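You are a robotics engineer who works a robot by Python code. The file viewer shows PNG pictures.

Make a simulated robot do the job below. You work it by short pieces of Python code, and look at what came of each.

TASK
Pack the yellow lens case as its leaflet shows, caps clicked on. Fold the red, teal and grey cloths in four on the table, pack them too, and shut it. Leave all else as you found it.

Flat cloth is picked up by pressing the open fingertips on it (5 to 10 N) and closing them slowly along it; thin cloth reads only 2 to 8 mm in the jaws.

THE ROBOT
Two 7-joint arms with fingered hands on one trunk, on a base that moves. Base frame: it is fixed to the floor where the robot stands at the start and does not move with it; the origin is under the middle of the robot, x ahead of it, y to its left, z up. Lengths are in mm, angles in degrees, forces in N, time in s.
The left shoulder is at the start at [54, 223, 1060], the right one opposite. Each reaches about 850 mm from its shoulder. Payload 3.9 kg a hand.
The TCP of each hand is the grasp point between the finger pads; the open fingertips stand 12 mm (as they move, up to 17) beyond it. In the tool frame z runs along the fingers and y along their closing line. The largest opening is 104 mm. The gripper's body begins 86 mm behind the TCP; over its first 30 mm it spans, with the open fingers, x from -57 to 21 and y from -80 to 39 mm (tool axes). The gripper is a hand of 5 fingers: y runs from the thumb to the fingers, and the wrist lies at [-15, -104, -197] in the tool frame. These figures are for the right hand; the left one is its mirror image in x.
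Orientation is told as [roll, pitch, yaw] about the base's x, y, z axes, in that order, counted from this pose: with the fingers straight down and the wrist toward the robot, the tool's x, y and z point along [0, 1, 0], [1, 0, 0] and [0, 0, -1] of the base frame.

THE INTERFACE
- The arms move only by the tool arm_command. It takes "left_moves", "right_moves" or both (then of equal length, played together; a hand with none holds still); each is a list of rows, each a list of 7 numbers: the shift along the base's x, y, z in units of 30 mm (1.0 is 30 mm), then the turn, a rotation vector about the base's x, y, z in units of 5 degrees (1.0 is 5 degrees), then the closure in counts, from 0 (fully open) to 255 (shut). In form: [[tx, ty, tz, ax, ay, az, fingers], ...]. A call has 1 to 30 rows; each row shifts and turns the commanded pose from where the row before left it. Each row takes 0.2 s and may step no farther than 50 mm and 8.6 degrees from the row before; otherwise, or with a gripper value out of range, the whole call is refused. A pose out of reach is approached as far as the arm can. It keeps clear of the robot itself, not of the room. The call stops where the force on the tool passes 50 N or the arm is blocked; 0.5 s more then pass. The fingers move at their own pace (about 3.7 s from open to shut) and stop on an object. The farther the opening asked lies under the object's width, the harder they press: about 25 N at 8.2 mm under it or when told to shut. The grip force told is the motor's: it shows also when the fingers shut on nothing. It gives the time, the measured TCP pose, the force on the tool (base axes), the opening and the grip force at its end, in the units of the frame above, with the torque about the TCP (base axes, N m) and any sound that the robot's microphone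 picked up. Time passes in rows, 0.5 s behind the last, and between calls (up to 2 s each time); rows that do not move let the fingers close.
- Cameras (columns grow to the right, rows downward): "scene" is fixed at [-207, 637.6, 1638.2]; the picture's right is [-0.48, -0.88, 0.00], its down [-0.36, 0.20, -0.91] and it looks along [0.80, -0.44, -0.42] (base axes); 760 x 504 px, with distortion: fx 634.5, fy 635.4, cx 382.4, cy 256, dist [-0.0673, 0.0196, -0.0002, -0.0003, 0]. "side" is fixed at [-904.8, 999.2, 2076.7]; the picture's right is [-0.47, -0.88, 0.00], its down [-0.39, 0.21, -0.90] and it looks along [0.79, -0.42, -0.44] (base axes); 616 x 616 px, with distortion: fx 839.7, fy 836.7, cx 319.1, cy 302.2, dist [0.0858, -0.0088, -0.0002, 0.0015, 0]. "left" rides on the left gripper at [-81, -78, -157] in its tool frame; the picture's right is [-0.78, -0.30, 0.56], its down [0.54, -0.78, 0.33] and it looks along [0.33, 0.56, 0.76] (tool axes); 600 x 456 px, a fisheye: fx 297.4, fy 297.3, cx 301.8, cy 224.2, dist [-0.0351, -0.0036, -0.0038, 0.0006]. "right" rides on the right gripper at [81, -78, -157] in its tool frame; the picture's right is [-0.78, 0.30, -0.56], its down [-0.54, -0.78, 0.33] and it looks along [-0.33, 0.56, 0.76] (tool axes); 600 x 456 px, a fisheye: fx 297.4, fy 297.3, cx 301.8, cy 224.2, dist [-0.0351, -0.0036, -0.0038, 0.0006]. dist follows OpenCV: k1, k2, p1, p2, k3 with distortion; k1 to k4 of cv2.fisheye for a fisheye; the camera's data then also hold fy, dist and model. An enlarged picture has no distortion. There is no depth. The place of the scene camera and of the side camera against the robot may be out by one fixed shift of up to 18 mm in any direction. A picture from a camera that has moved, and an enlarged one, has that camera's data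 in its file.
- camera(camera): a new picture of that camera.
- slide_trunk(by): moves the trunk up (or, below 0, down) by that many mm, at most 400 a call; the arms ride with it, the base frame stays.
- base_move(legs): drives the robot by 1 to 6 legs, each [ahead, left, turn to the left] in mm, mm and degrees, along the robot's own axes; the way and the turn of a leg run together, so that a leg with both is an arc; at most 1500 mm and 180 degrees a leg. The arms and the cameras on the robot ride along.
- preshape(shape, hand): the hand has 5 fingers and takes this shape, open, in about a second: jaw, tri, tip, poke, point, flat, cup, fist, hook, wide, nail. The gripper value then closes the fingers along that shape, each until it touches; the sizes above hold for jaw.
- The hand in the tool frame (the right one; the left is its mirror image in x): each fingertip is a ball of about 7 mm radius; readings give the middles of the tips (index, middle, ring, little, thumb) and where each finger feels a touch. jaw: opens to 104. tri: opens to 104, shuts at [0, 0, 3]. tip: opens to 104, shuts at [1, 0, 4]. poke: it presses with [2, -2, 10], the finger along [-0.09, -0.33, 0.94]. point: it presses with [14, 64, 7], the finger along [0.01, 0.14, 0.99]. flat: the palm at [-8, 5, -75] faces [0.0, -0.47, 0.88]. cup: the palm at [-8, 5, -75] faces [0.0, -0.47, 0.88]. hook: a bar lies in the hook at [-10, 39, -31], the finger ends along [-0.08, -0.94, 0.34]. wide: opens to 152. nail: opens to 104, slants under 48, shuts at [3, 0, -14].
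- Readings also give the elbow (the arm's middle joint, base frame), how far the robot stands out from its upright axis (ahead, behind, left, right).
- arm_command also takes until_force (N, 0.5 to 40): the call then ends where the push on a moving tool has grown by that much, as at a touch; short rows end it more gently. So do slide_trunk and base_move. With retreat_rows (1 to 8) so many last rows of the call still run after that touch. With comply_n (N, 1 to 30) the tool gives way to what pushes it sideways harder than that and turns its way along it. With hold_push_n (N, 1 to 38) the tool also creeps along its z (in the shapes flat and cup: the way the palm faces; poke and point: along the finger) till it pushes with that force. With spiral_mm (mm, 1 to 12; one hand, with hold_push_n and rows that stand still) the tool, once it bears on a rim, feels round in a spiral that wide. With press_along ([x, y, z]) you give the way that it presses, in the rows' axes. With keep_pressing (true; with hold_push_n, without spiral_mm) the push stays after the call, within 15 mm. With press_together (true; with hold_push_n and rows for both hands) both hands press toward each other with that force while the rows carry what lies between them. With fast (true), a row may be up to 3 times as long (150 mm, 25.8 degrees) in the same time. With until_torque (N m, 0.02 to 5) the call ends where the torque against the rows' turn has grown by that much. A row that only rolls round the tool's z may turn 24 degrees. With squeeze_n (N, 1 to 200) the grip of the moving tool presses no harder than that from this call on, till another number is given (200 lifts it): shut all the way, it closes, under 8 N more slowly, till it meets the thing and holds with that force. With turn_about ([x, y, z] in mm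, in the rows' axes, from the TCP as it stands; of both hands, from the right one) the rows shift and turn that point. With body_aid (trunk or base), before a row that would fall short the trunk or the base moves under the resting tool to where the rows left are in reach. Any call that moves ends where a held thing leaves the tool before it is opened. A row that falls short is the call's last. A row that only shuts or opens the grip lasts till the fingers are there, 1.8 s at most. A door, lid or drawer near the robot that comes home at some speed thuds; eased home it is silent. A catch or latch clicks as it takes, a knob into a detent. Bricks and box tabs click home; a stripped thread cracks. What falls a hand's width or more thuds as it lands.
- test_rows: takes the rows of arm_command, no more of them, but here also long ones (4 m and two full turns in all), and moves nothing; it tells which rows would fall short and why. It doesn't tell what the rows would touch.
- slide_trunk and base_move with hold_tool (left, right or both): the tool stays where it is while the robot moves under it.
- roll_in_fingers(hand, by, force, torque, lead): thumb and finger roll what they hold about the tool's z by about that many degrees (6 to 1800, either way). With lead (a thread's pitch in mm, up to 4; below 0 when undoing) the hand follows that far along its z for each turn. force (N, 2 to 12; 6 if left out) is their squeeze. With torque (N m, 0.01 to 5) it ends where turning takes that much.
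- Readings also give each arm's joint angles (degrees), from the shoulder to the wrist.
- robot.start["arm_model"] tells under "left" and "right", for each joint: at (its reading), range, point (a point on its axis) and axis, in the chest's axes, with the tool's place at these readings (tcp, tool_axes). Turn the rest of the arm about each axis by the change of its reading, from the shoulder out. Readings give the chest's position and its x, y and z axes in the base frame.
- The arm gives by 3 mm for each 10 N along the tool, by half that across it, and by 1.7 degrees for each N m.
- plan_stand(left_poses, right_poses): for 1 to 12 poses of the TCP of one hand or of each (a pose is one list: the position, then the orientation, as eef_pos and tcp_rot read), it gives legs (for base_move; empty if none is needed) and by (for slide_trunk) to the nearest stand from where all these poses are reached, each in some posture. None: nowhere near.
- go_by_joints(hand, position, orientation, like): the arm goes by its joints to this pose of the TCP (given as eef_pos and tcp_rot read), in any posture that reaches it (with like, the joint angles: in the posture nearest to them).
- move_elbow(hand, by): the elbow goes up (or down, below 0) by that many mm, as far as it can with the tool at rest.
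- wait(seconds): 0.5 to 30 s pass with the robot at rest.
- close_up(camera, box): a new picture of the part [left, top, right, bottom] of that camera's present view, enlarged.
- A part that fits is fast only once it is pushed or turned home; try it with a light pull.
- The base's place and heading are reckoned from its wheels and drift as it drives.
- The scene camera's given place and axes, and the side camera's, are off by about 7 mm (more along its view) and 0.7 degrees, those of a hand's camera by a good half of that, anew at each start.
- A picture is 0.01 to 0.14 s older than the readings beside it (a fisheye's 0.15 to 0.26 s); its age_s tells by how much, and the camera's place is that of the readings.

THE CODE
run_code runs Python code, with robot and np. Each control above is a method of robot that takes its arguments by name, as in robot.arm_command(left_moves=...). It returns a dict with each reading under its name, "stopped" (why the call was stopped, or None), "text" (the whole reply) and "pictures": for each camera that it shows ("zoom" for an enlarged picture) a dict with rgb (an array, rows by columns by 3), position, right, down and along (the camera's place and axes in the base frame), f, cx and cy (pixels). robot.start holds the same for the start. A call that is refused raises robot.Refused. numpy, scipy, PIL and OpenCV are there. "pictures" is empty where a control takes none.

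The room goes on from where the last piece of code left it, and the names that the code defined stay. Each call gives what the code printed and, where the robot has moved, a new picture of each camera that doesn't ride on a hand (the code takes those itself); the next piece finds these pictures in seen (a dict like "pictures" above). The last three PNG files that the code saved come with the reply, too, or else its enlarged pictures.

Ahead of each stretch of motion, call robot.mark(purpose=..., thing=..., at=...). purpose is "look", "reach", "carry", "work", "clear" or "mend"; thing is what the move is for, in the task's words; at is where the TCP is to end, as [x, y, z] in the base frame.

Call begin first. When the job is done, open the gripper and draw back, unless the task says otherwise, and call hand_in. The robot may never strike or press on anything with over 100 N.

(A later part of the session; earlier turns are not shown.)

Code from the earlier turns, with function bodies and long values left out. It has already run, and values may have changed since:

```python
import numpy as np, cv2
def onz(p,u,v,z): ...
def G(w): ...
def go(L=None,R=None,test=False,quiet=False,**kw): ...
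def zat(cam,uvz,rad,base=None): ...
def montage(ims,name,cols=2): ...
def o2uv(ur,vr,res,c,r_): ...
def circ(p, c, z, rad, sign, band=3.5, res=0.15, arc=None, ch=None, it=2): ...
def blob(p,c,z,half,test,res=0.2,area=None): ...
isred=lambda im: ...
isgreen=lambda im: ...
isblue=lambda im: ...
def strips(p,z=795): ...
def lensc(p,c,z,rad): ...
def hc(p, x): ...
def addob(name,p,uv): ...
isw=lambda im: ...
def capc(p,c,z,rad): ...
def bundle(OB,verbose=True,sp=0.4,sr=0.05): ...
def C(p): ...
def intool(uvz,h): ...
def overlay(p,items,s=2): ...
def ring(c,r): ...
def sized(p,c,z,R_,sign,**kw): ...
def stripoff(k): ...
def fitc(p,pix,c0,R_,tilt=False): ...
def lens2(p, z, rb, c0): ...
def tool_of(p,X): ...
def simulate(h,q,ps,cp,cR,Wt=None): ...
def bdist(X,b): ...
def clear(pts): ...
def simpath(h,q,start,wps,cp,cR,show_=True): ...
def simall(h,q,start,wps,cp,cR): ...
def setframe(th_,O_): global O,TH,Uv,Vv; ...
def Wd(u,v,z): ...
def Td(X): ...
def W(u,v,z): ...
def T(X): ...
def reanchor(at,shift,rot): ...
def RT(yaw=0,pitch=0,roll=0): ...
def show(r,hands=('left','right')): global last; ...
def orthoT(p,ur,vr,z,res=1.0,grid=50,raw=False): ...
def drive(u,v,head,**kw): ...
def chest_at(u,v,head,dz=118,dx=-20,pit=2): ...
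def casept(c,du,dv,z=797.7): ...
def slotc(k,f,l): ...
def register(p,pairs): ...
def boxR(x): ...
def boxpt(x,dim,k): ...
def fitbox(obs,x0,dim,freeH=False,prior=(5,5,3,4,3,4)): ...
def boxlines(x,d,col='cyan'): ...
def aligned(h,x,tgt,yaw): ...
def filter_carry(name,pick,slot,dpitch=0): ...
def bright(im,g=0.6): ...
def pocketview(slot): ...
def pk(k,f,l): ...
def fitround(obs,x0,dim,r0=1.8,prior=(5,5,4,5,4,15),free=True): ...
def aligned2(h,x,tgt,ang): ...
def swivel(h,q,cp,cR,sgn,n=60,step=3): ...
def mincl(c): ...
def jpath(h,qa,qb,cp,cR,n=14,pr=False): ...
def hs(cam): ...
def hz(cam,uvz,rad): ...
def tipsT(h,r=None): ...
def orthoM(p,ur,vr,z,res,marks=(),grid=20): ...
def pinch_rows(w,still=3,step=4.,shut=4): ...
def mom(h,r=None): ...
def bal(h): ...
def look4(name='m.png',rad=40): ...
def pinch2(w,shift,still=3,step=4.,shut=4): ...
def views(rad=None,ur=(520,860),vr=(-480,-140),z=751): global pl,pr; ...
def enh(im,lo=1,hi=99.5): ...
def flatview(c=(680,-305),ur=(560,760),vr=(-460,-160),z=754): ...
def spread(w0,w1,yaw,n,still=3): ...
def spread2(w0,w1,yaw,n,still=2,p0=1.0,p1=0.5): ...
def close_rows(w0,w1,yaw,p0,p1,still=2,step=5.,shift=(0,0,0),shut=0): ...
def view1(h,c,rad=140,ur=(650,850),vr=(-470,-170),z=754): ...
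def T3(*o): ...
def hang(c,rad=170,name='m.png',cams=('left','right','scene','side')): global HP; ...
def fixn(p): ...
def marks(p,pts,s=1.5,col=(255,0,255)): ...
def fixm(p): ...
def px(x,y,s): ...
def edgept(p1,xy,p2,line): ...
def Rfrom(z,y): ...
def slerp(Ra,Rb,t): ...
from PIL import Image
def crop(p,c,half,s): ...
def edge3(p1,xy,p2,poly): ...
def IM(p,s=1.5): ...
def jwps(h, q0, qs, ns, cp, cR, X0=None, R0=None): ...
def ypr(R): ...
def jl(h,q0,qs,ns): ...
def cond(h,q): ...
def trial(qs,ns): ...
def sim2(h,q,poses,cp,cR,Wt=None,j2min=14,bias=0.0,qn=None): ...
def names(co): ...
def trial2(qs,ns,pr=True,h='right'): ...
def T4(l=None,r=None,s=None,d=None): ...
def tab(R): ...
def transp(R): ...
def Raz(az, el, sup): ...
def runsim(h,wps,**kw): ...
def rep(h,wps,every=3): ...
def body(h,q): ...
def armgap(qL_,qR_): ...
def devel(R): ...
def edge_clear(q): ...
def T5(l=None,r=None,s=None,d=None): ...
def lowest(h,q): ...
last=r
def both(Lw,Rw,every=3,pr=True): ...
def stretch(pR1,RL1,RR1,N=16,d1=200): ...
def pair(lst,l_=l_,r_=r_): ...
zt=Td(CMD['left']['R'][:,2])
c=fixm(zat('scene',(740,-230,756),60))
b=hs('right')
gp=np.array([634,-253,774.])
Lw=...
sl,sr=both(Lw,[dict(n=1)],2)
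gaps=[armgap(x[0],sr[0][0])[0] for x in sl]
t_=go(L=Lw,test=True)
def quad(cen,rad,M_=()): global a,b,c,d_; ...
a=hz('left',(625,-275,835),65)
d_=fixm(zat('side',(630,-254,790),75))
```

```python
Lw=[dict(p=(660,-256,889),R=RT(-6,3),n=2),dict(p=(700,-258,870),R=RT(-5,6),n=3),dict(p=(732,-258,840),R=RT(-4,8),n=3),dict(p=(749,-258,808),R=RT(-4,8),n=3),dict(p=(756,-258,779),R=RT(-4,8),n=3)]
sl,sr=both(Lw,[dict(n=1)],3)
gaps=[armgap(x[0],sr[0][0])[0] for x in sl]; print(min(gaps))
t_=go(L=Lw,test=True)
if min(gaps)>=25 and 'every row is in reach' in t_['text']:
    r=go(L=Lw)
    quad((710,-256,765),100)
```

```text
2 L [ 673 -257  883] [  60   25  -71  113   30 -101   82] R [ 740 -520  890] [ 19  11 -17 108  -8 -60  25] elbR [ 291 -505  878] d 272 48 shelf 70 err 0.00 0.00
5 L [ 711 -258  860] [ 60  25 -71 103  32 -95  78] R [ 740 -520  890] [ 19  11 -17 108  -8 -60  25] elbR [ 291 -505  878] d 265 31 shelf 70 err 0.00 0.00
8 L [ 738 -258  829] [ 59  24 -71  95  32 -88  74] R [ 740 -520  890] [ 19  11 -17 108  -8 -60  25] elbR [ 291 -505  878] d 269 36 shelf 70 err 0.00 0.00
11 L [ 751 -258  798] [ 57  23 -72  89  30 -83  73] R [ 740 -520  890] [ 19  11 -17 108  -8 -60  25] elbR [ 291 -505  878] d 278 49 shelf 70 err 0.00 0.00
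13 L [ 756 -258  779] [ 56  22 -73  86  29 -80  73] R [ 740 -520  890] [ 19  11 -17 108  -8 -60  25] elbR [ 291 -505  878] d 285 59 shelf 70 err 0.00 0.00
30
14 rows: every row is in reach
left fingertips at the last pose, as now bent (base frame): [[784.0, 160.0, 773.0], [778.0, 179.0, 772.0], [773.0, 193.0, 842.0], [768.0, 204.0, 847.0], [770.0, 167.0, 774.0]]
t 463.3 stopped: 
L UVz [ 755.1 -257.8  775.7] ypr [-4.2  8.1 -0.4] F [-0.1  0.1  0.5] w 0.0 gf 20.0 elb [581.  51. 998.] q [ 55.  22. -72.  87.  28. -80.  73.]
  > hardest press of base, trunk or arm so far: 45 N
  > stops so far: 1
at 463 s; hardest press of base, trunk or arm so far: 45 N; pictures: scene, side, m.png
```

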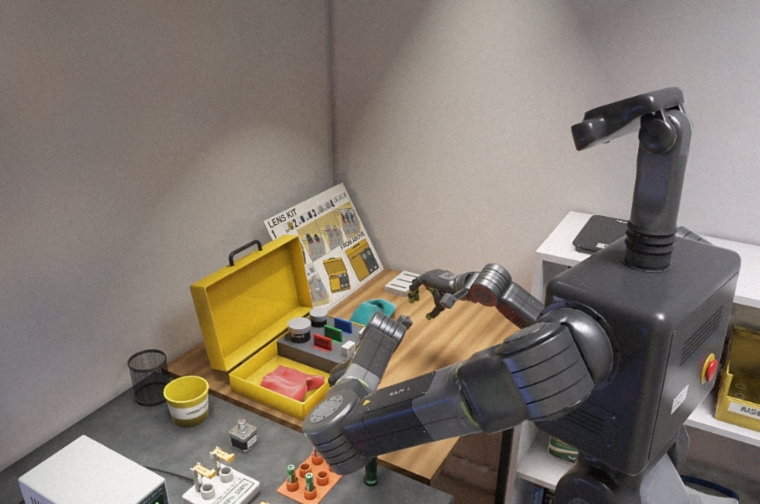

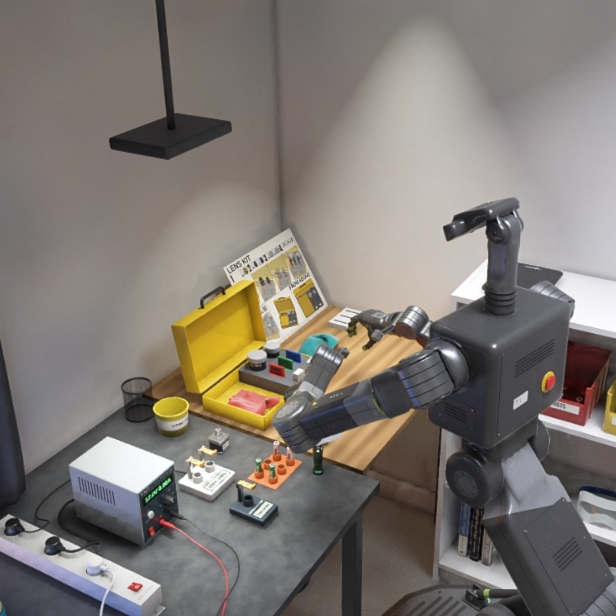

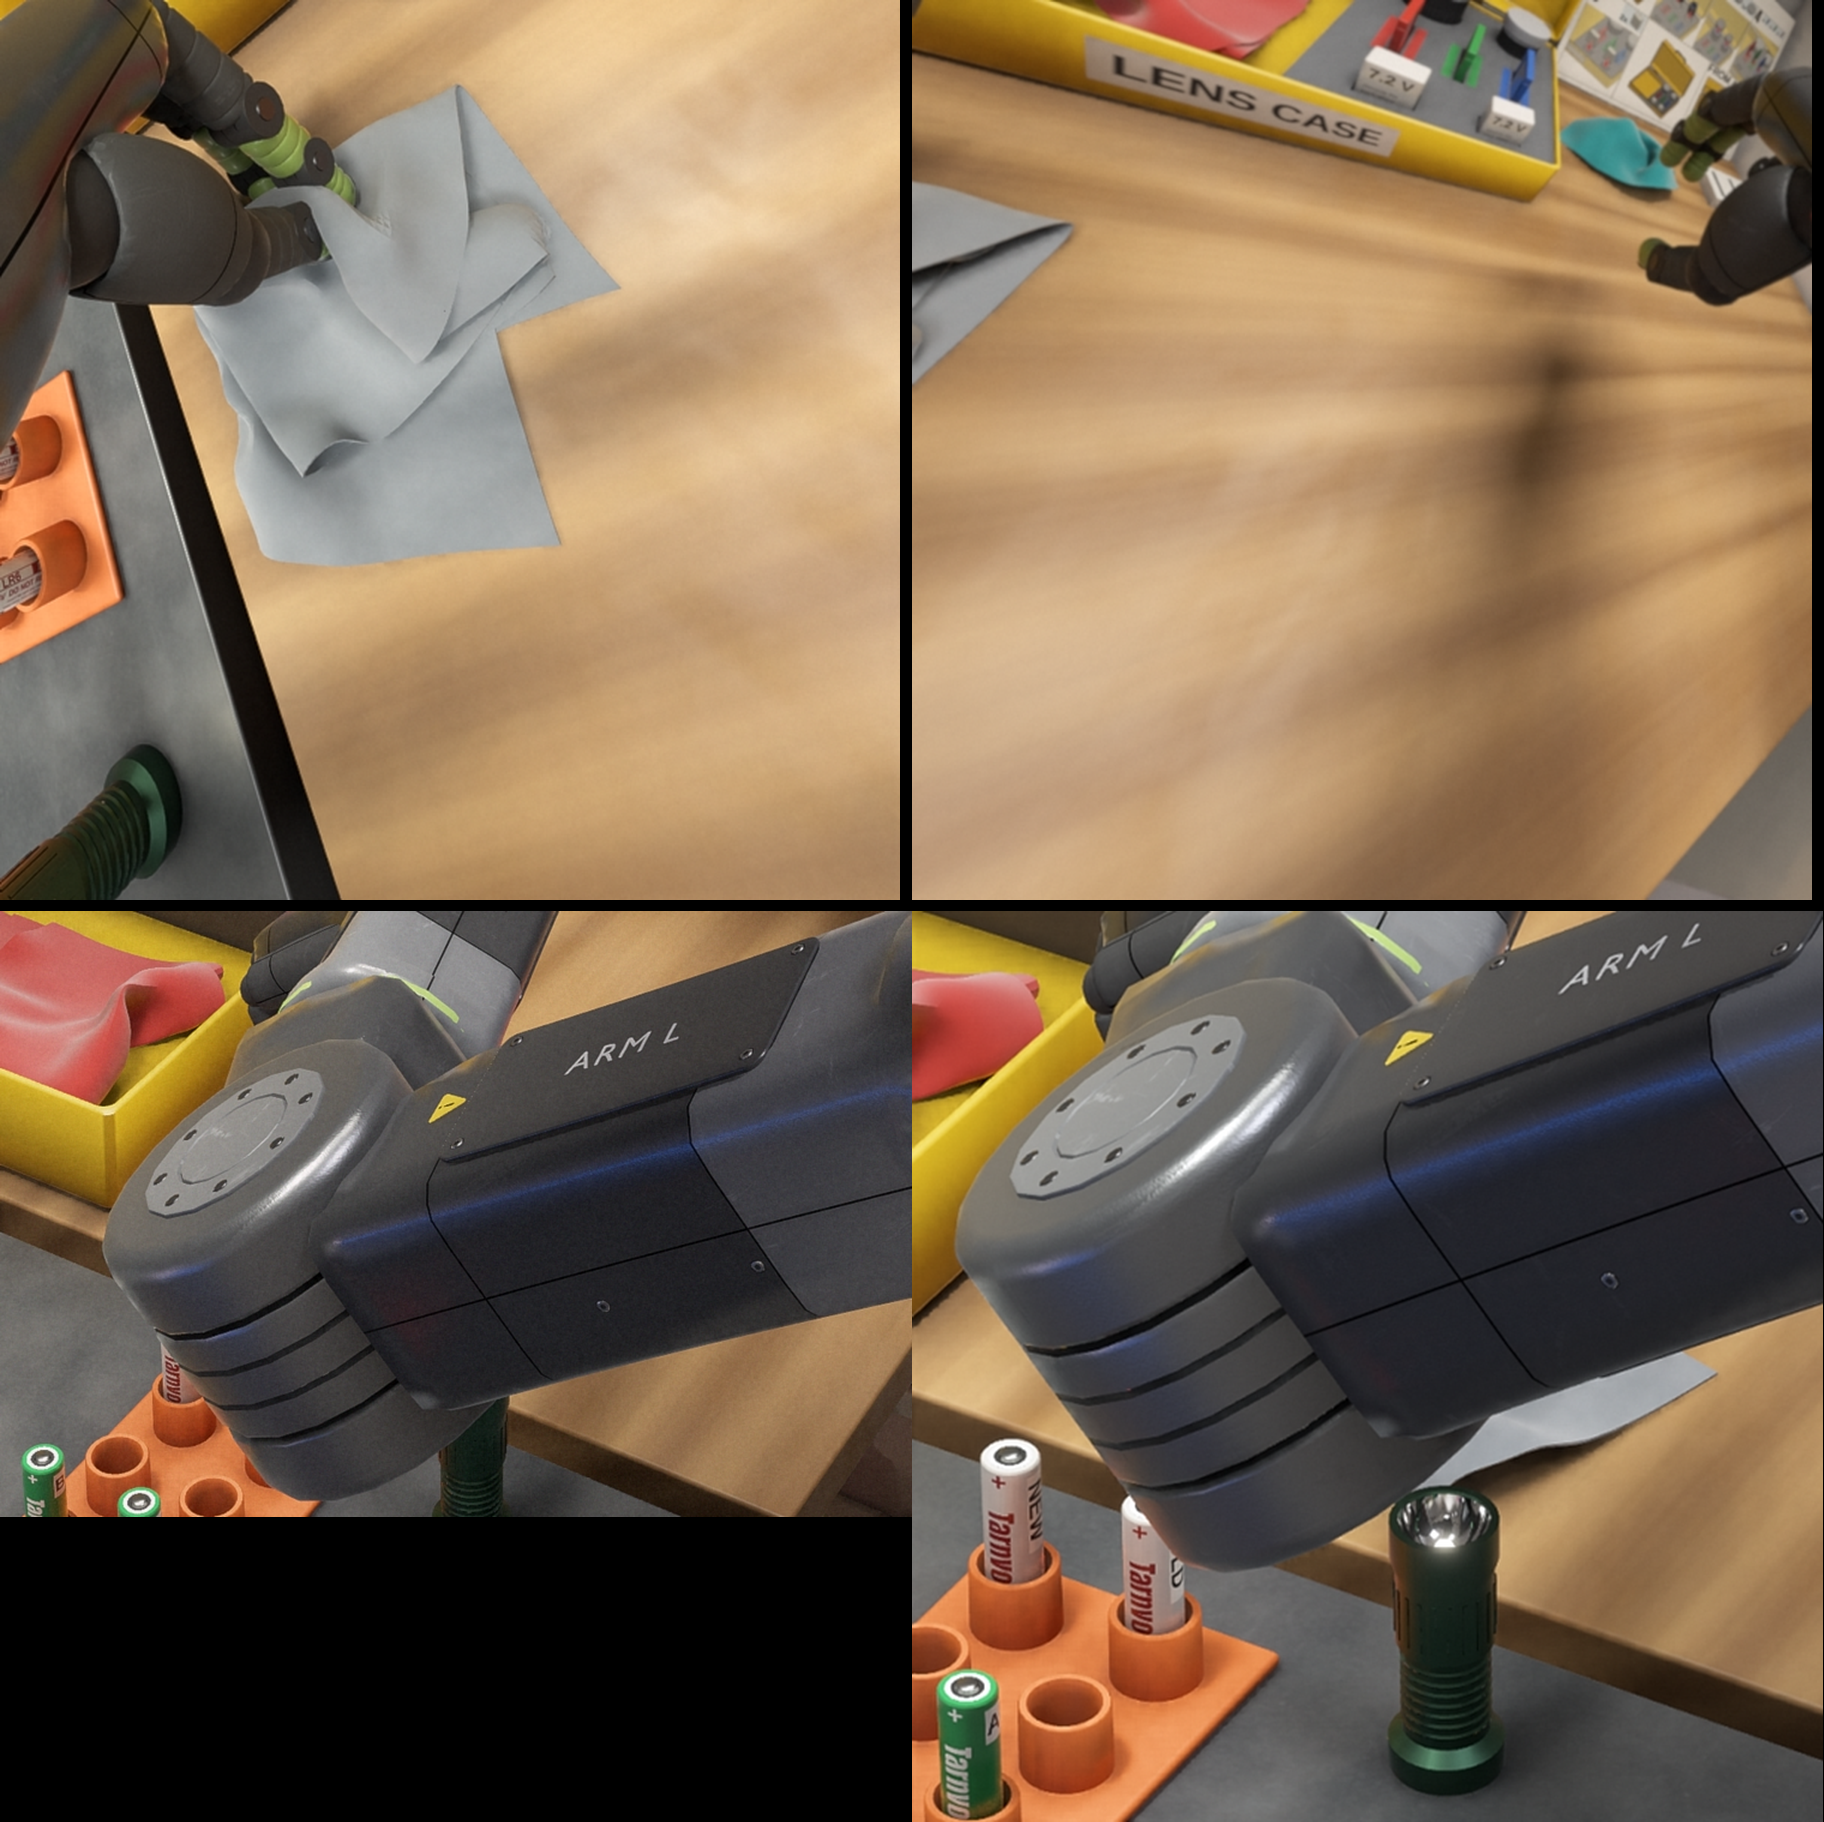

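```python
for nm,xy in [('a',(620,289)),('a_far',(458,85)),('a_left',(497,332)),('b',(560,545))]: print(nm,np.round(T(onz(a,*px(*xy,1.5),751.5)),1))
print('table corner/front edge',[np.round(T(onz(a,*px(*xy,1.5),750)),1) for xy in [(150,305),(340,898)]])
orthoM(a,(590,820),(-380,-160),752,0.27).save('m2.png')
h_=hs('left'); 
montage([IM(h_,1.5),orthoM(h_,(480,700),(-520,-160),750,0.4)],'m.png')
```

```text
a [ 693.2 -318.3  751.5]
a_far [ 767.6 -314.1  751.5]
a_left [ 698.4 -282.6  751.5]
b [ 648.2 -268.1  751.5]
table corner/front edge [array([ 767.9, -162.1,  750. ]), array([ 596.5, -162.8,  750. ])]
at 463 s; hardest press of base, trunk or arm so far: 45 N; pictures: m2.png, m.png
```

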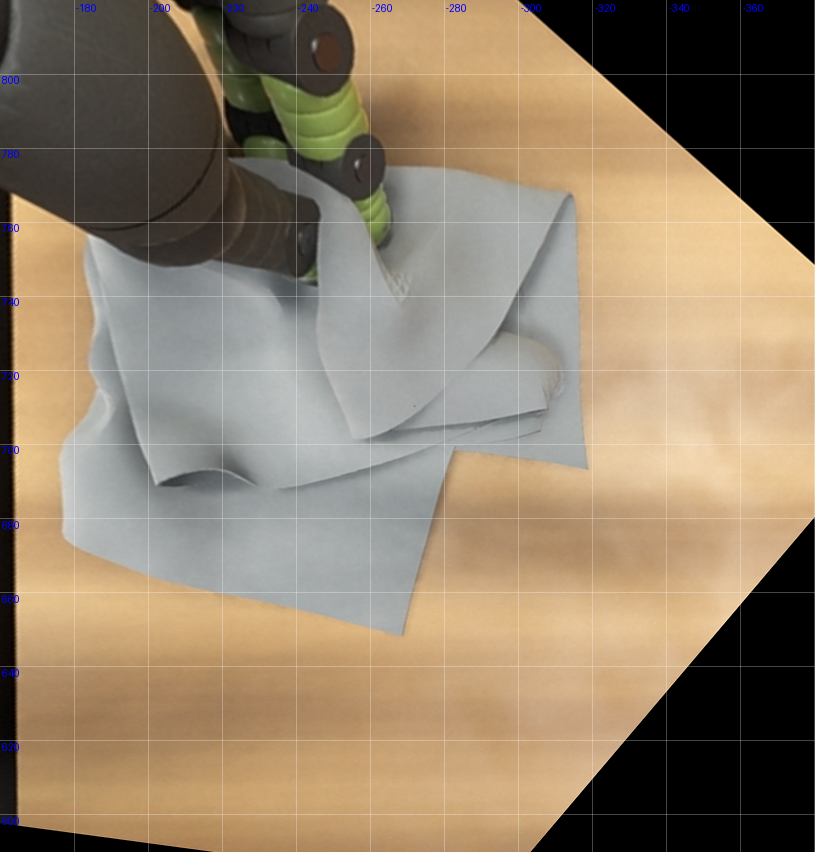

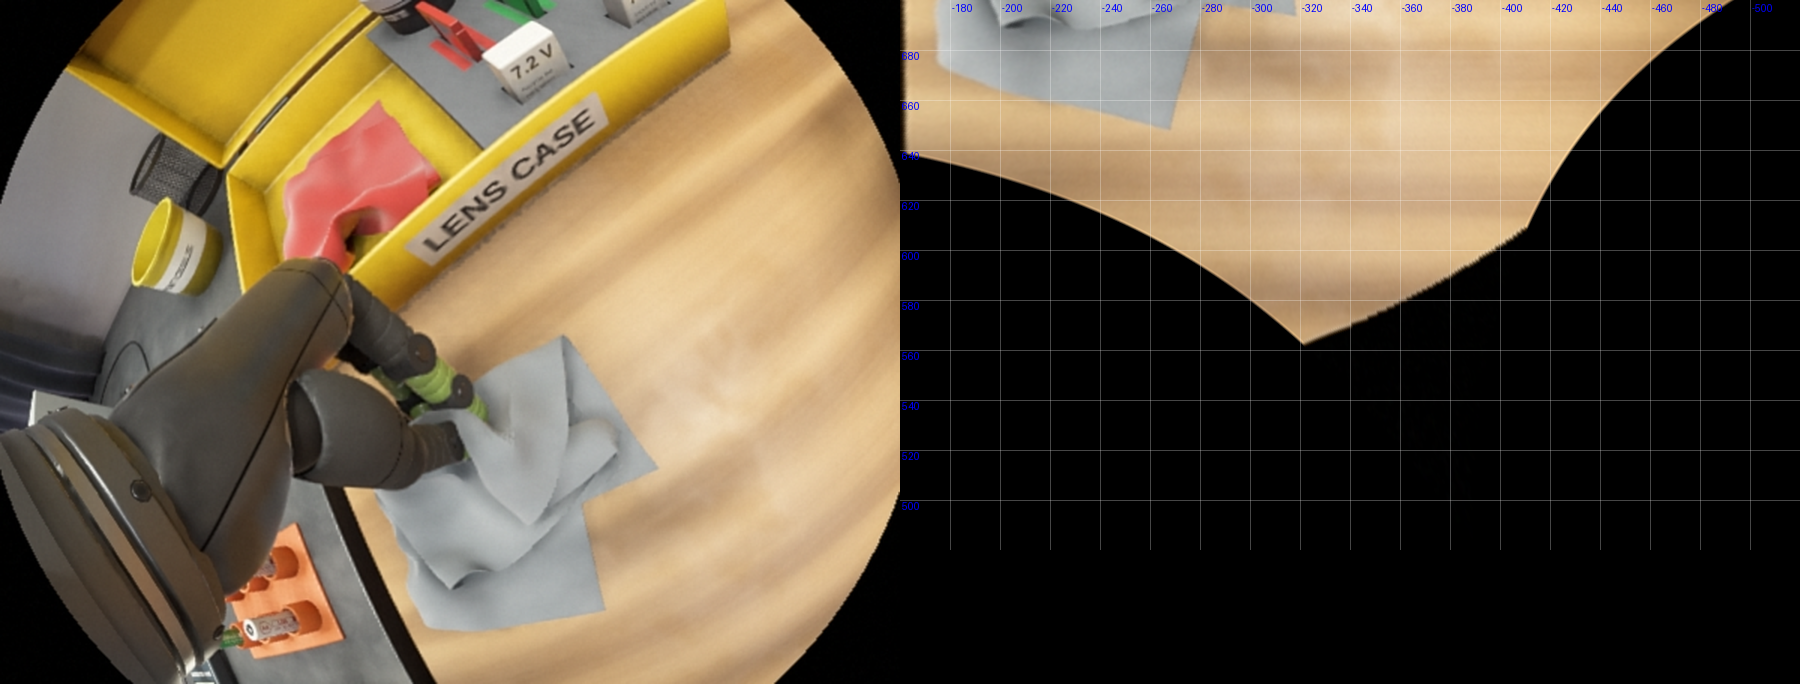

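```python
names=['go','sync','RT','Raz','drive','show','quad','T5','edge3','px','hz','hs','zat','fixm','IM','marks','montage','orthoM','onz','tipsT','bal','close_rows','both','runsim','rep','armgap','lowest','edge_clear','cond','jl','trial2','stretch','pair','fk','ik','chest_of','chest_at','G','W','T','Td','Wd','reanchor','sim2']
quad((720,-250,760),130,[])
```

```text
at 463 s; hardest press of base, trunk or arm so far: 45 N; pictures: m.png
```

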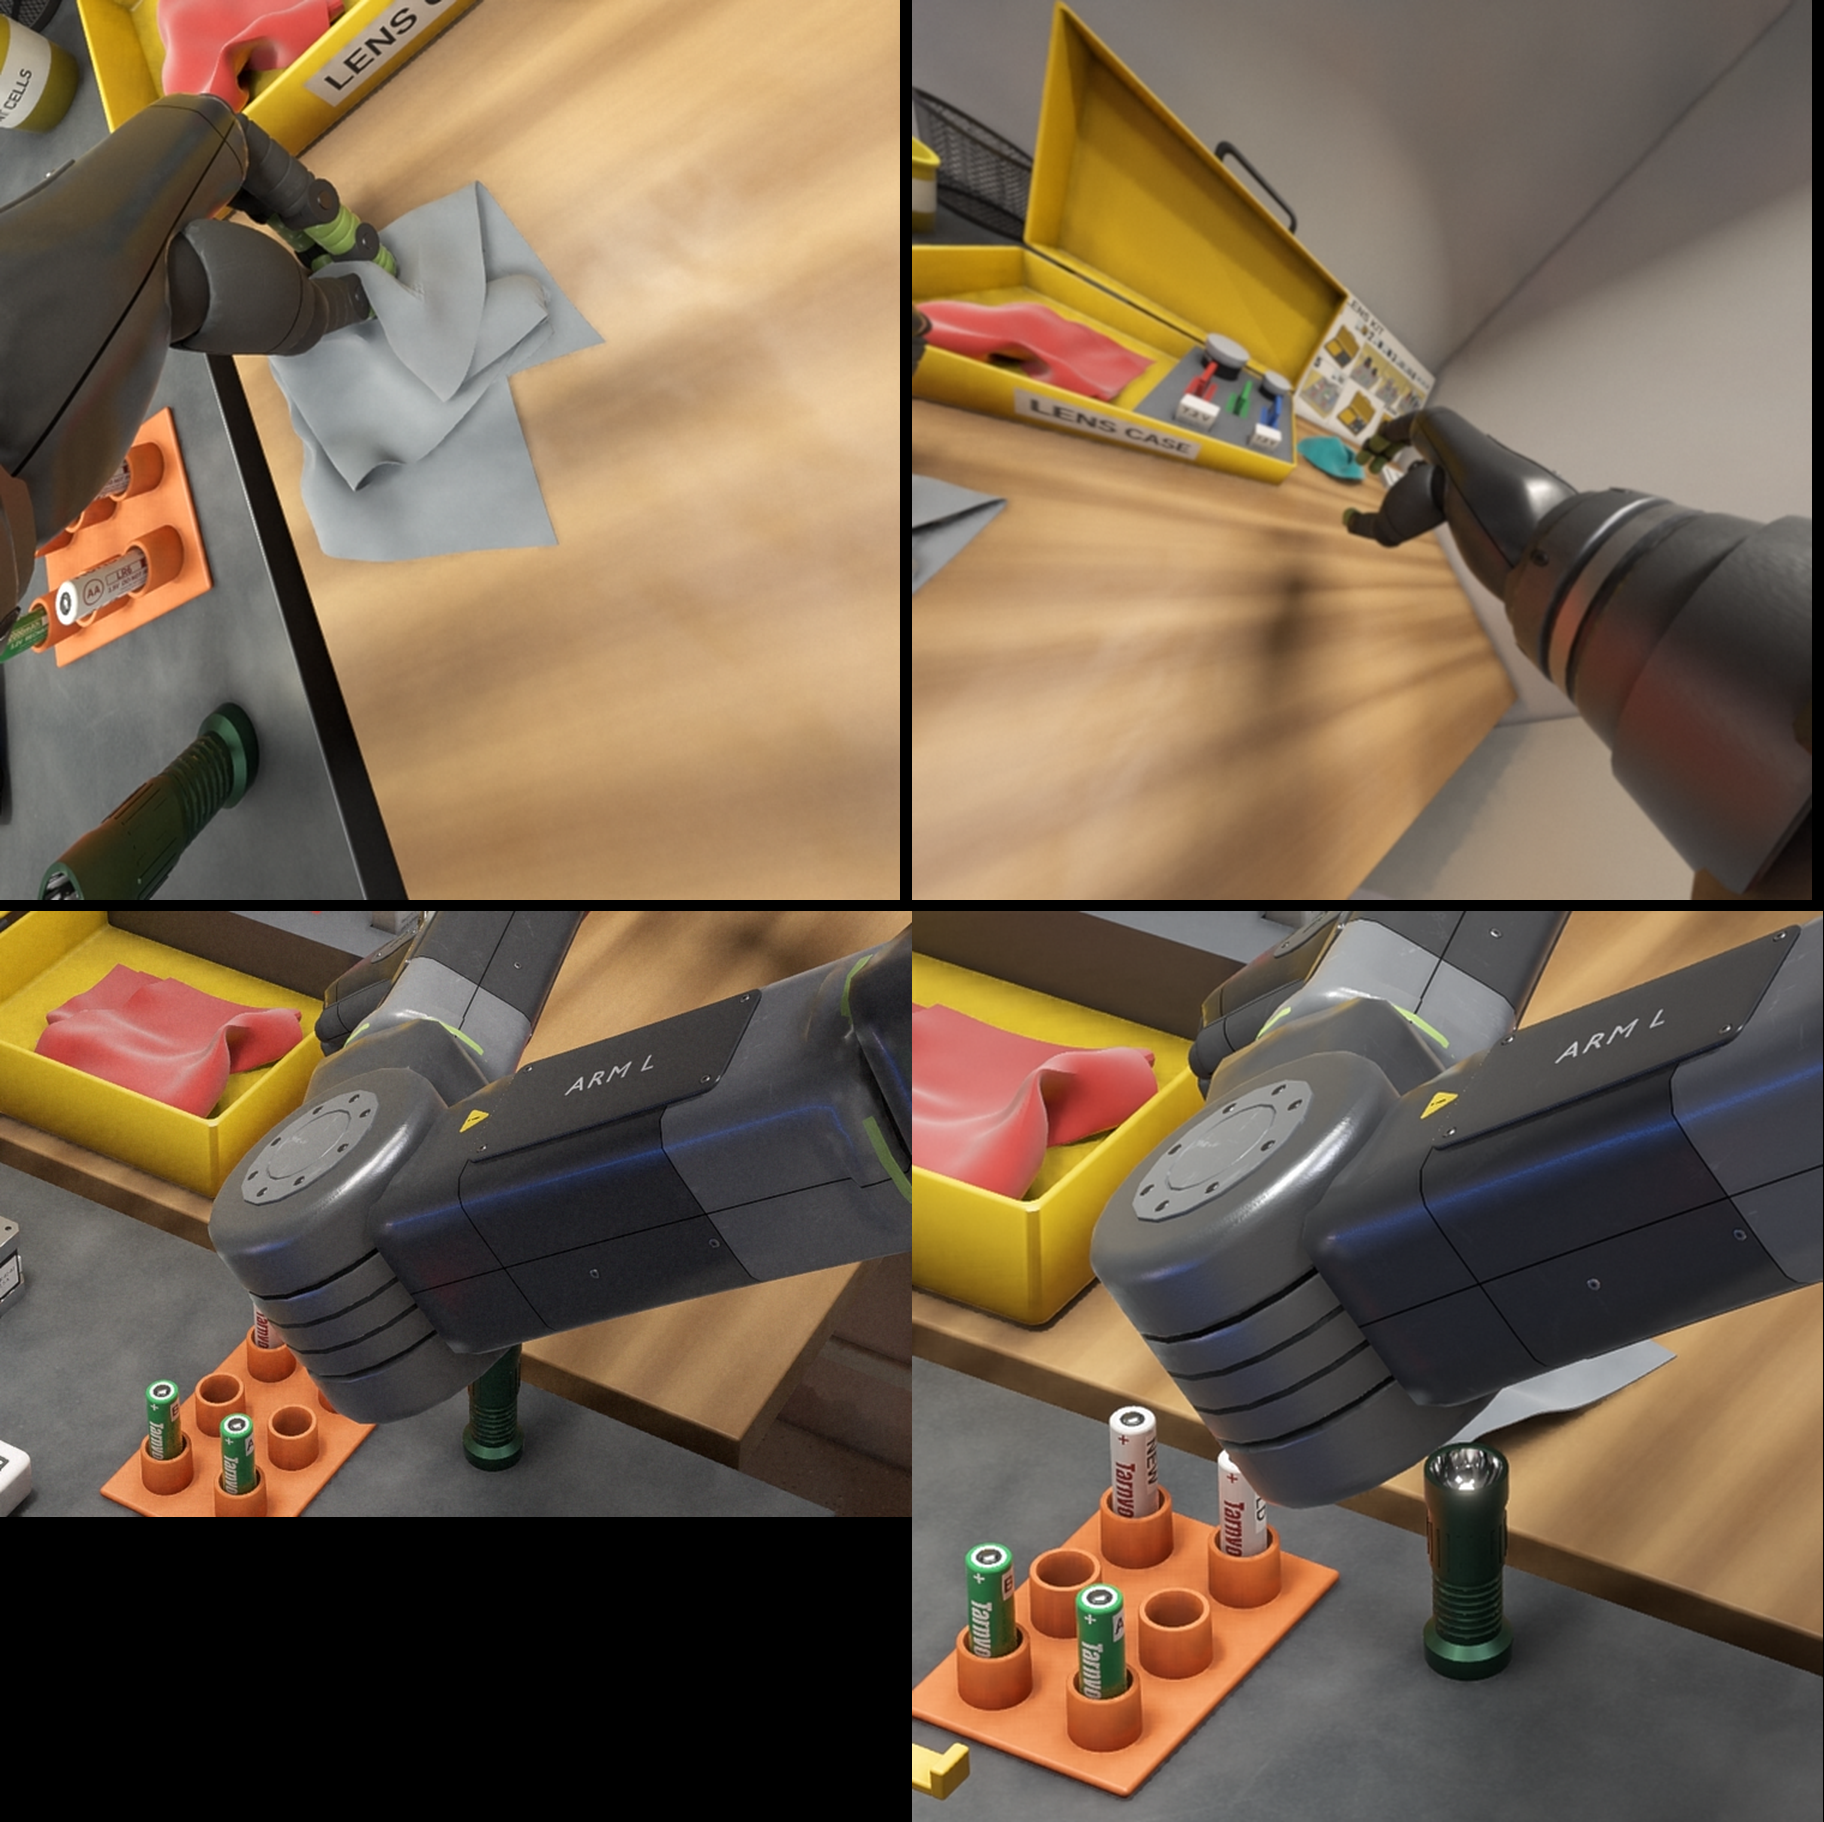

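```python
show(last)
pL=hs('left')
orthoM(a,(600,820),(-360,-140),751,0.25,[(648,-268),(673,-255)]).save('o.png')
print(last['right_fingertips'],last['left_fingertips'])
def fing_pose(F,yaw,pitch,w,h='right',roll=0):
    # TCP such that the mid of index and middle ball centres is at F (table frame)
    R_=RT(yaw,pitch,roll); sx=1 if h=='right' else -1
    off=np.array([-2.5*sx,w/2+7,4.])
    return tuple(np.array(F,float)-Td(R_@off)),R_
for pt,yw,V_ in [(-50,10,-420),(-60,10,-420),(-60,20,-410),(-50,0,-440),(-60,0,-450)]:
    p1,R1=fing_pose((673,-255,790),28,8,30); p2,R2=fing_pose((673,-255,758),28,8,30); p3,R3=fing_pose((560,V_+10,758),yw,8,30); p4,R4=fing_pose((540,V_,760),yw,pt,30)
    Rw=[dict(p=p1,R=R1),dict(p=p2,R=R2),dict(p=p3,R=R3),dict(p=p4,R=R4),dict(p=(560,V_,860),R=RT(yw,pt+5)),dict(p=(680,-430,1000),R=RT(-15,-38,-10)),dict(p=(765,-435,1090),R=RT(-30,-28,-18))]
    Lw=[dict(p=(750,-240,850),R=RT(0,5,-10),n=4),dict(p=(740,-150,960),R=RT(15,-5,-45))]
    print('---',pt,yw,V_); both(Lw,Rw,every=4)
```

```text
-80.  73.]
R UVz [ 738.9 -519.5  891.2] ypr [-17.9 -27.9  -0.1] F [0.3 0.3 0.7] w 40.2 gf 0.1 elb [ 289. -505.  879.] q [ 19.  12. -16. 108.  -8. -61.  25.]
  > hardest press of base, trunk or arm so far: 45 N
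  > stops so far: 1
[[9.5, 26.9, 3.4], [-8.2, 26.2, 4.4], [-25.0, -7.2, -55.4], [-35.8, -9.3, -62.3], [0.4, -27.4, 3.2]] [[-9.4, -1.9, 3.3], [10.1, 2.2, 4.2], [24.6, -4.6, -65.8], [37.2, -5.5, -71.0], [3.0, -9.0, 4.3]]
--- -50 10 -420
3 L [ 750 -240  850] [ 55  31 -65 102  30 -83  80] R [ 697 -391  844] [ 22  10 -29 109   7 -76  12] elbR [ 306 -498  882] d 161 69 shelf 77 err 0.00 0.00
7 L [ 743 -180  923] [ 43  50 -53 123  24 -70  99] R [ 653 -263  797] [ 28   1 -41  97  18 -87   3] elbR [ 349 -451  892] d 176 68 shelf 124 err 0.00 0.00
11 L [ 740 -150  960] [ 35  58 -46 130  18 -61 111] R [ 584 -352  765] [ 14  14 -34 113  16 -85   8] elbR [ 257 -506  870] d 321 221 shelf 69 err 0.00 0.00
15 L [ 740 -150  960] [ 35  58 -46 130  18 -61 111] R [ 535 -414  760] [ -7  26 -24 126  13 -62  11] elbR [ 131 -544  884] d 389 312 shelf 31 err 0.00 0.00
19 L [ 740 -150  960] [ 35  58 -46 130  18 -61 111] R [ 527 -418  751] [-26  27 -17 118   5 -10   9] elbR [  41 -523  910] d 402 326 shelf 52 err 0.00 0.00
23 L [ 740 -150  960] [ 35  58 -46 130  18 -61 111] R [ 541 -420  803] [-27  26 -15 119   5   1   9] elbR [  36 -519  911] d 370 323 shelf 56 err 0.00 0.00
27 L [ 740 -150  960] [ 35  58 -46 130  18 -61 111] R [ 608 -424  916] [-12   9 -15 136  -6 -42   8] elbR [ 127 -448  861] d 307 258 shelf 127 err 0.00 0.00
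31 L [ 740 -150  960] [ 35  58 -46 130  18 -61 111] R [ 701 -431 1022] [ 18 -21 -20 122 -44 -72   3] elbR [ 324 -326  893] d 291 121 shelf 195 err 0.00 0.00
34 L [ 740 -150  960] [ 35  58 -46 130  18 -61 111] R [ 765 -435 1090] [ 46 -22 -20  96 -54 -92  13] elbR [ 443 -350  976] d 314 125 shelf 196 err 0.00 0.01
--- -60 10 -420
3 L [ 750 -240  850] [ 55  31 -65 102  30 -83  80] R [ 697 -391  844] [ 22  10 -29 109   7 -76  12] elbR [ 306 -498  882] d 161 69 shelf 77 err 0.00 0.00
7 L [ 743 -180  923] [ 43  50 -53 123  24 -70  99] R [ 653 -263  797] [ 28   1 -41  97  18 -87   3] elbR [ 349 -451  892] d 176 68 shelf 124 err 0.00 0.00
11 L [ 740 -150  960] [ 35  58 -46 130  18 -61 111] R [ 584 -352  765] [ 14  14 -34 113  16 -85   8] elbR [ 257 -506  870] d 321 221 shelf 69 err 0.00 0.00
15 L [ 740 -150  960] [ 35  58 -46 130  18 -61 111] R [ 536 -413  761] [ -6  26 -24 126  13 -64  11] elbR [ 136 -544  883] d 388 310 shelf 31 err 0.00 0.00
19 L [ 740 -150  960] [ 35  58 -46 130  18 -61 111] R [ 531 -417  752] [-24  27 -18 119   5 -15   9] elbR [  48 -525  907] d 398 326 shelf 50 err 0.00 0.00
23 L [ 740 -150  960] [ 35  58 -46 130  18 -61 111] R [ 525 -420  743] [-26  21 -17  97   3  33   7] elbR [  45 -496  899] d 408 326 shelf 79 err 0.00 0.00
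27 L [ 740 -150  960] [ 35  58 -46 130  18 -61 111] R [ 560 -420  860] [-25  25 -14 124   6   2  10] elbR [  46 -519  906] d 340 293 shelf 56 err 0.00 0.00
31 L [ 740 -150  960] [ 35  58 -46 130  18 -61 111] R [ 656 -428  972] [ -1 -13 -17 133 -25 -54  -1] elbR [ 220 -341  862] d 291 188 shelf 190 err 0.00 0.00
35 L [ 740 -150  960] [ 35  58 -46 130  18 -61 111] R [ 744 -434 1068] [ 36 -22 -21 106 -52 -86   9] elbR [ 408 -341  943] d 303 108 shelf 195 err 0.00 0.00
36 L [ 740 -150  960] [ 35  58 -46 130  18 -61 111] R [ 765 -435 1090] [ 46 -22 -20  96 -54 -92  13] elbR [ 443 -350  976] d 314 125 shelf 196 err 0.00 0.01
--- -60 20 -410
3 L [ 750 -240  850] [ 55  31 -65 102  30 -83  80] R [ 697 -391  844] [ 22  10 -29 109   7 -76  12] elbR [ 306 -498  882] d 161 69 shelf 77 err 0.00 0.00
7 L [ 743 -180  923] [ 43  50 -53 123  24 -70  99] R [ 653 -263  797] [ 28   1 -41  97  18 -87   3] elbR [ 349 -451  892] d 176 68 shelf 124 err 0.00 0.00
11 L [ 740 -150  960] [ 35  58 -46 130  18 -61 111] R [ 585 -348  765] [ 15  15 -35 112  20 -84   3] elbR [ 262 -513  873] d 318 217 shelf 62 err 0.00 0.00
15 L [ 740 -150  960] [ 35  58 -46 130  18 -61 111] R [ 536 -406  761] [ -4  29 -24 124  24 -62   0] elbR [ 144 -559  888] d 383 305 shelf 16 err 0.00 0.00
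19 L [ 740 -150  960] [ 35  58 -46 130  18 -61 111] R [ 531 -410  752] [-19  36 -22 117  29 -12  -8] elbR [  69 -576  922] d 393 326 shelf -1 err 0.00 0.00
23 L [ 740 -150  960] [ 35  58 -46 130  18 -61 111] R [ 526 -413  743] [-14  39 -37  95  26  38  -4] elbR [  88 -592  923] d 403 326 shelf -17 err 0.00 0.00
27 L [ 740 -150  960] [ 35  58 -46 130  18 -61 111] R [ 560 -410  860] [-18  40 -22 121  34   8  -8] elbR [  75 -599  935] d 332 286 shelf -24 err 0.00 0.00
31 L [ 740 -150  960] [ 35  58 -46 130  18 -61 111] R [ 629 -421  940] [-11  -7  -9 135   3 -42 -14] elbR [ 157 -363  859] d 294 245 shelf 171 err 0.00 0.00
35 L [ 740 -150  960] [ 35  58 -46 130  18 -61 111] R [ 701 -431 1022] [ 17 -22 -19 122 -44 -71   2] elbR [ 322 -318  895] d 291 121 shelf 196 err 0.00 0.00
38 L [ 740 -150  960] [ 35  58 -46 130  18 -61 111] R [ 765 -435 1090] [ 46 -22 -20  96 -54 -92  13] elbR [ 443 -350  976] d 314 125 shelf 196 err 0.00 0.01
--- -50 0 -440
3 L [ 750 -240  850] [ 55  31 -65 102  30 -83  80] R [ 697 -391  844] [ 22  10 -29 109   7 -76  12] elbR [ 306 -498  882] d 161 69 shelf 77 err 0.00 0.00
7 L [ 743 -180  923] [ 43  50 -53 123  24 -70  99] R [ 653 -263  797] [ 28   1 -41  97  18 -87   3] elbR [ 349 -451  892] d 176 68 shelf 124 err 0.00 0.00
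11 L [ 740 -150  960] [ 35  58 -46 130  18 -61 111] R [ 596 -345  765] [ 15  12 -35 111  13 -85  11] elbR [ 267 -495  869] d 311 206 shelf 80 err 0.00 0.00
15 L [ 740 -150  960] [ 35  58 -46 130  18 -61 111] R [ 537 -429  763] [ -3  23 -24 125   9 -76  19] elbR [ 158 -533  875] d 397 295 shelf 42 err 0.00 0.00
19 L [ 740 -150  960] [ 35  58 -46 130  18 -61 111] R [ 529 -434  753] [-26  22 -17 122 -11 -26  23] elbR [  45 -498  899] d 410 326 shelf 77 err 0.00 0.00
23 L [ 740 -150  960] [ 35  58 -46 130  18 -61 111] R [ 532 -438  774] [-32  12  -8 114 -18   7  22] elbR [  22 -437  902] d 401 326 shelf 137 err 0.00 0.00
27 L [ 740 -150  960] [ 35  58 -46 130  18 -61 111] R [ 584 -438  888] [-19  16 -16 134 -16 -32  22] elbR [  83 -475  877] d 335 287 shelf 100 err 0.00 0.00
31 L [ 740 -150  960] [ 35  58 -46 130  18 -61 111] R [ 680 -430 1000] [ 13  -9 -24 128 -36 -70  11] elbR [ 285 -381  867] d 289 146 shelf 179 err 0.00 0.00
35 L [ 740 -150  960] [ 35  58 -46 130  18 -61 111] R [ 765 -435 1090] [ 46 -22 -20  96 -54 -92  13] elbR [ 443 -350  976] d 314 125 shelf 196 err 0.00 0.01
--- -60 0 -450
3 L [ 750 -240  850] [ 55  31 -65 102  30 -83  80] R [ 697 -391  844] [ 22  10 -29 109   7 -76  12] elbR [ 306 -498  882] d 161 69 shelf 77 err 0.00 0.00
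7 L [ 743 -180  923] [ 43  50 -53 123  24 -70  99] R [ 653 -263  797] [ 28   1 -41  97  18 -87   3] elbR [ 349 -451  892] d 176 68 shelf 124 err 0.00 0.00
11 L [ 740 -150  960] [ 35  58 -46 130  18 -61 111] R [ 596 -350  765] [ 15  12 -34 111  14 -85  10] elbR [ 266 -498  870] d 314 210 shelf 77 err 0.00 0.00
15 L [ 740 -150  960] [ 35  58 -46 130  18 -61 111] R [ 537 -439  763] [ -2  24 -22 125  10 -76  18] elbR [ 159 -537  877] d 404 301 shelf 38 err 0.00 0.00
19 L [ 740 -150  960] [ 35  58 -46 130  18 -61 111] R [ 532 -443  754] [-24  23 -16 123  -6 -30  21] elbR [  53 -507  898] d 414 326 shelf 68 err 0.00 0.00
23 L [ 740 -150  960] [ 35  58 -46 130  18 -61 111] R [ 527 -446  745] [-31  10  -6 104 -14  20  18] elbR [  29 -428  897] d 424 326 shelf 128 err 0.00 0.00
27 L [ 740 -150  960] [ 35  58 -46 130  18 -61 111] R [ 551 -449  831] [-30  13  -7 119 -13   8  20] elbR [  30 -446  898] d 377 326 shelf 126 err 0.00 0.00
31 L [ 740 -150  960] [ 35  58 -46 130  18 -61 111] R [ 632 -438  944] [ -8   0 -17 134 -23 -45  11] elbR [ 163 -400  854] d 308 232 shelf 171 err 0.00 0.00
35 L [ 740 -150  960] [ 35  58 -46 130  18 -61 111] R [ 722 -433 1045] [ 27 -22 -20 115 -49 -79   6] elbR [ 367 -330  915] d 296 107 shelf 196 err 0.00 0.00
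37 L [ 740 -150  960] [ 35  58 -46 130  18 -61 111] R [ 765 -435 1090] [ 46 -22 -20  96 -54 -92  13] elbR [ 443 -350  976] d 314 125 shelf 196 err 0.00 0.01
at 463 s; hardest press of base, trunk or arm so far: 45 N; pictures: o.png
```

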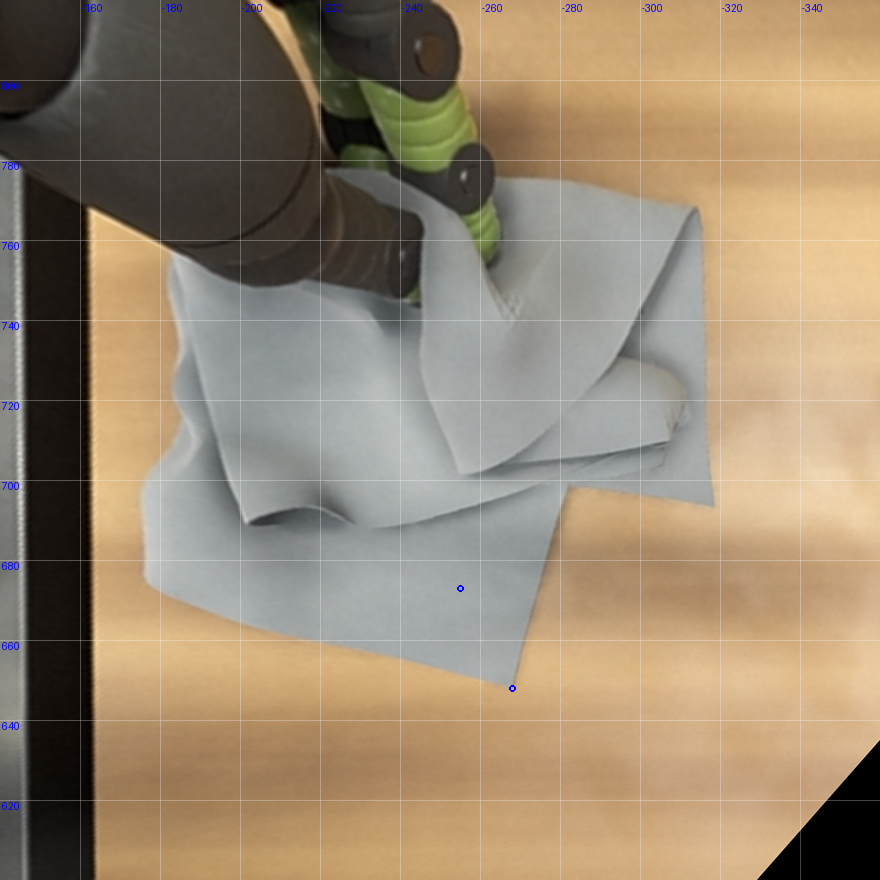

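```python
p1,R1=fing_pose((673,-255,785),26,8,32)
Lw=[dict(n=3,g=G(30)),dict(p=(752,-252,830),R=RT(-2,6,-4),g=G(40),n=3),dict(p=(740,-150,960),R=RT(15,-5,-45),g=G(30),n=8)]
Rw=[dict(n=4),dict(p=(690,-360,850),R=RT(10,-6),g=G(32),n=6),dict(p=p1,R=R1,n=5)]
both(Lw,Rw,2)
robot.mark(purpose='mend',thing='grey cloth',at=[float(x) for x in W(*p1)])
r=go(L=Lw,R=Rw)
quad((690,-255,760),110,[(648,-268,751),(673,-255,751)])
```

```text
1 L [ 756 -258  779] [ 55  22 -72  86  29 -80  72] R [ 740 -520  890] [ 19  11 -17 108  -8 -60  25] elbR [ 290 -505  878] d 285 59 shelf 70 err 0.00 0.00
3 L [ 755 -256  796] [ 56  23 -71  90  29 -82  74] R [ 740 -520  890] [ 19  11 -17 108  -8 -60  25] elbR [ 290 -505  878] d 281 54 shelf 70 err 0.00 0.00
5 L [ 752 -252  830] [ 57  26 -69  96  30 -85  76] R [ 723 -467  877] [ 20  12 -21 110   0 -68  19] elbR [ 295 -508  881] d 222 48 shelf 67 err 0.00 0.00
7 L [ 749 -227  862] [ 53  35 -64 108  28 -81  84] R [ 707 -413  863] [ 22  11 -26 110   7 -74  15] elbR [ 307 -503  884] d 192 69 shelf 72 err 0.00 0.00
9 L [ 746 -201  895] [ 48  43 -58 117  26 -76  91] R [ 690 -360  850] [ 25   8 -30 108  13 -81  11] elbR [ 323 -492  887] d 174 91 shelf 83 err 0.00 0.00
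11 L [ 743 -176  928] [ 42  51 -53 125  23 -69 100] R [ 675 -321  827] [ 26   6 -35 105  14 -83   8] elbR [ 331 -478  888] d 190 114 shelf 97 err 0.00 0.00
13 L [ 740 -150  960] [ 35  59 -46 130  18 -61 111] R [ 660 -282  804] [ 27   3 -39 100  16 -85   6] elbR [ 341 -460  889] d 220 118 shelf 115 err 0.00 0.00
14 L [ 740 -150  960] [ 35  59 -46 130  18 -61 111] R [ 652 -262  792] [ 27   1 -41  97  16 -86   5] elbR [ 346 -450  891] d 220 108 shelf 125 err 0.00 0.00
t 467.4 stopped: 
L UVz [ 738.9 -149.4  956.5] ypr [ 14.7  -4.8 -45.4] F [-0.8  0.5 -0.3] w 29.0 gf 0.0 elb [ 489.  250. 1038.] q [ 36.  59. -48. 131.  17. -60. 112.]
R UVz [ 650.  -261.7  793.1] ypr [26.2  8.2 -0.2] F [0.  0.4 0.7] w 31.5 gf 0.1 elb [ 369. -499.  915.] q [ 35.   9. -52.  98.  25. -83.  16.]
  > hardest press of base, trunk or arm so far: 45 N
  > stops so far: 1
at 467 s; hardest press of base, trunk or arm so far: 45 N; pictures: scene, side, m.png
```

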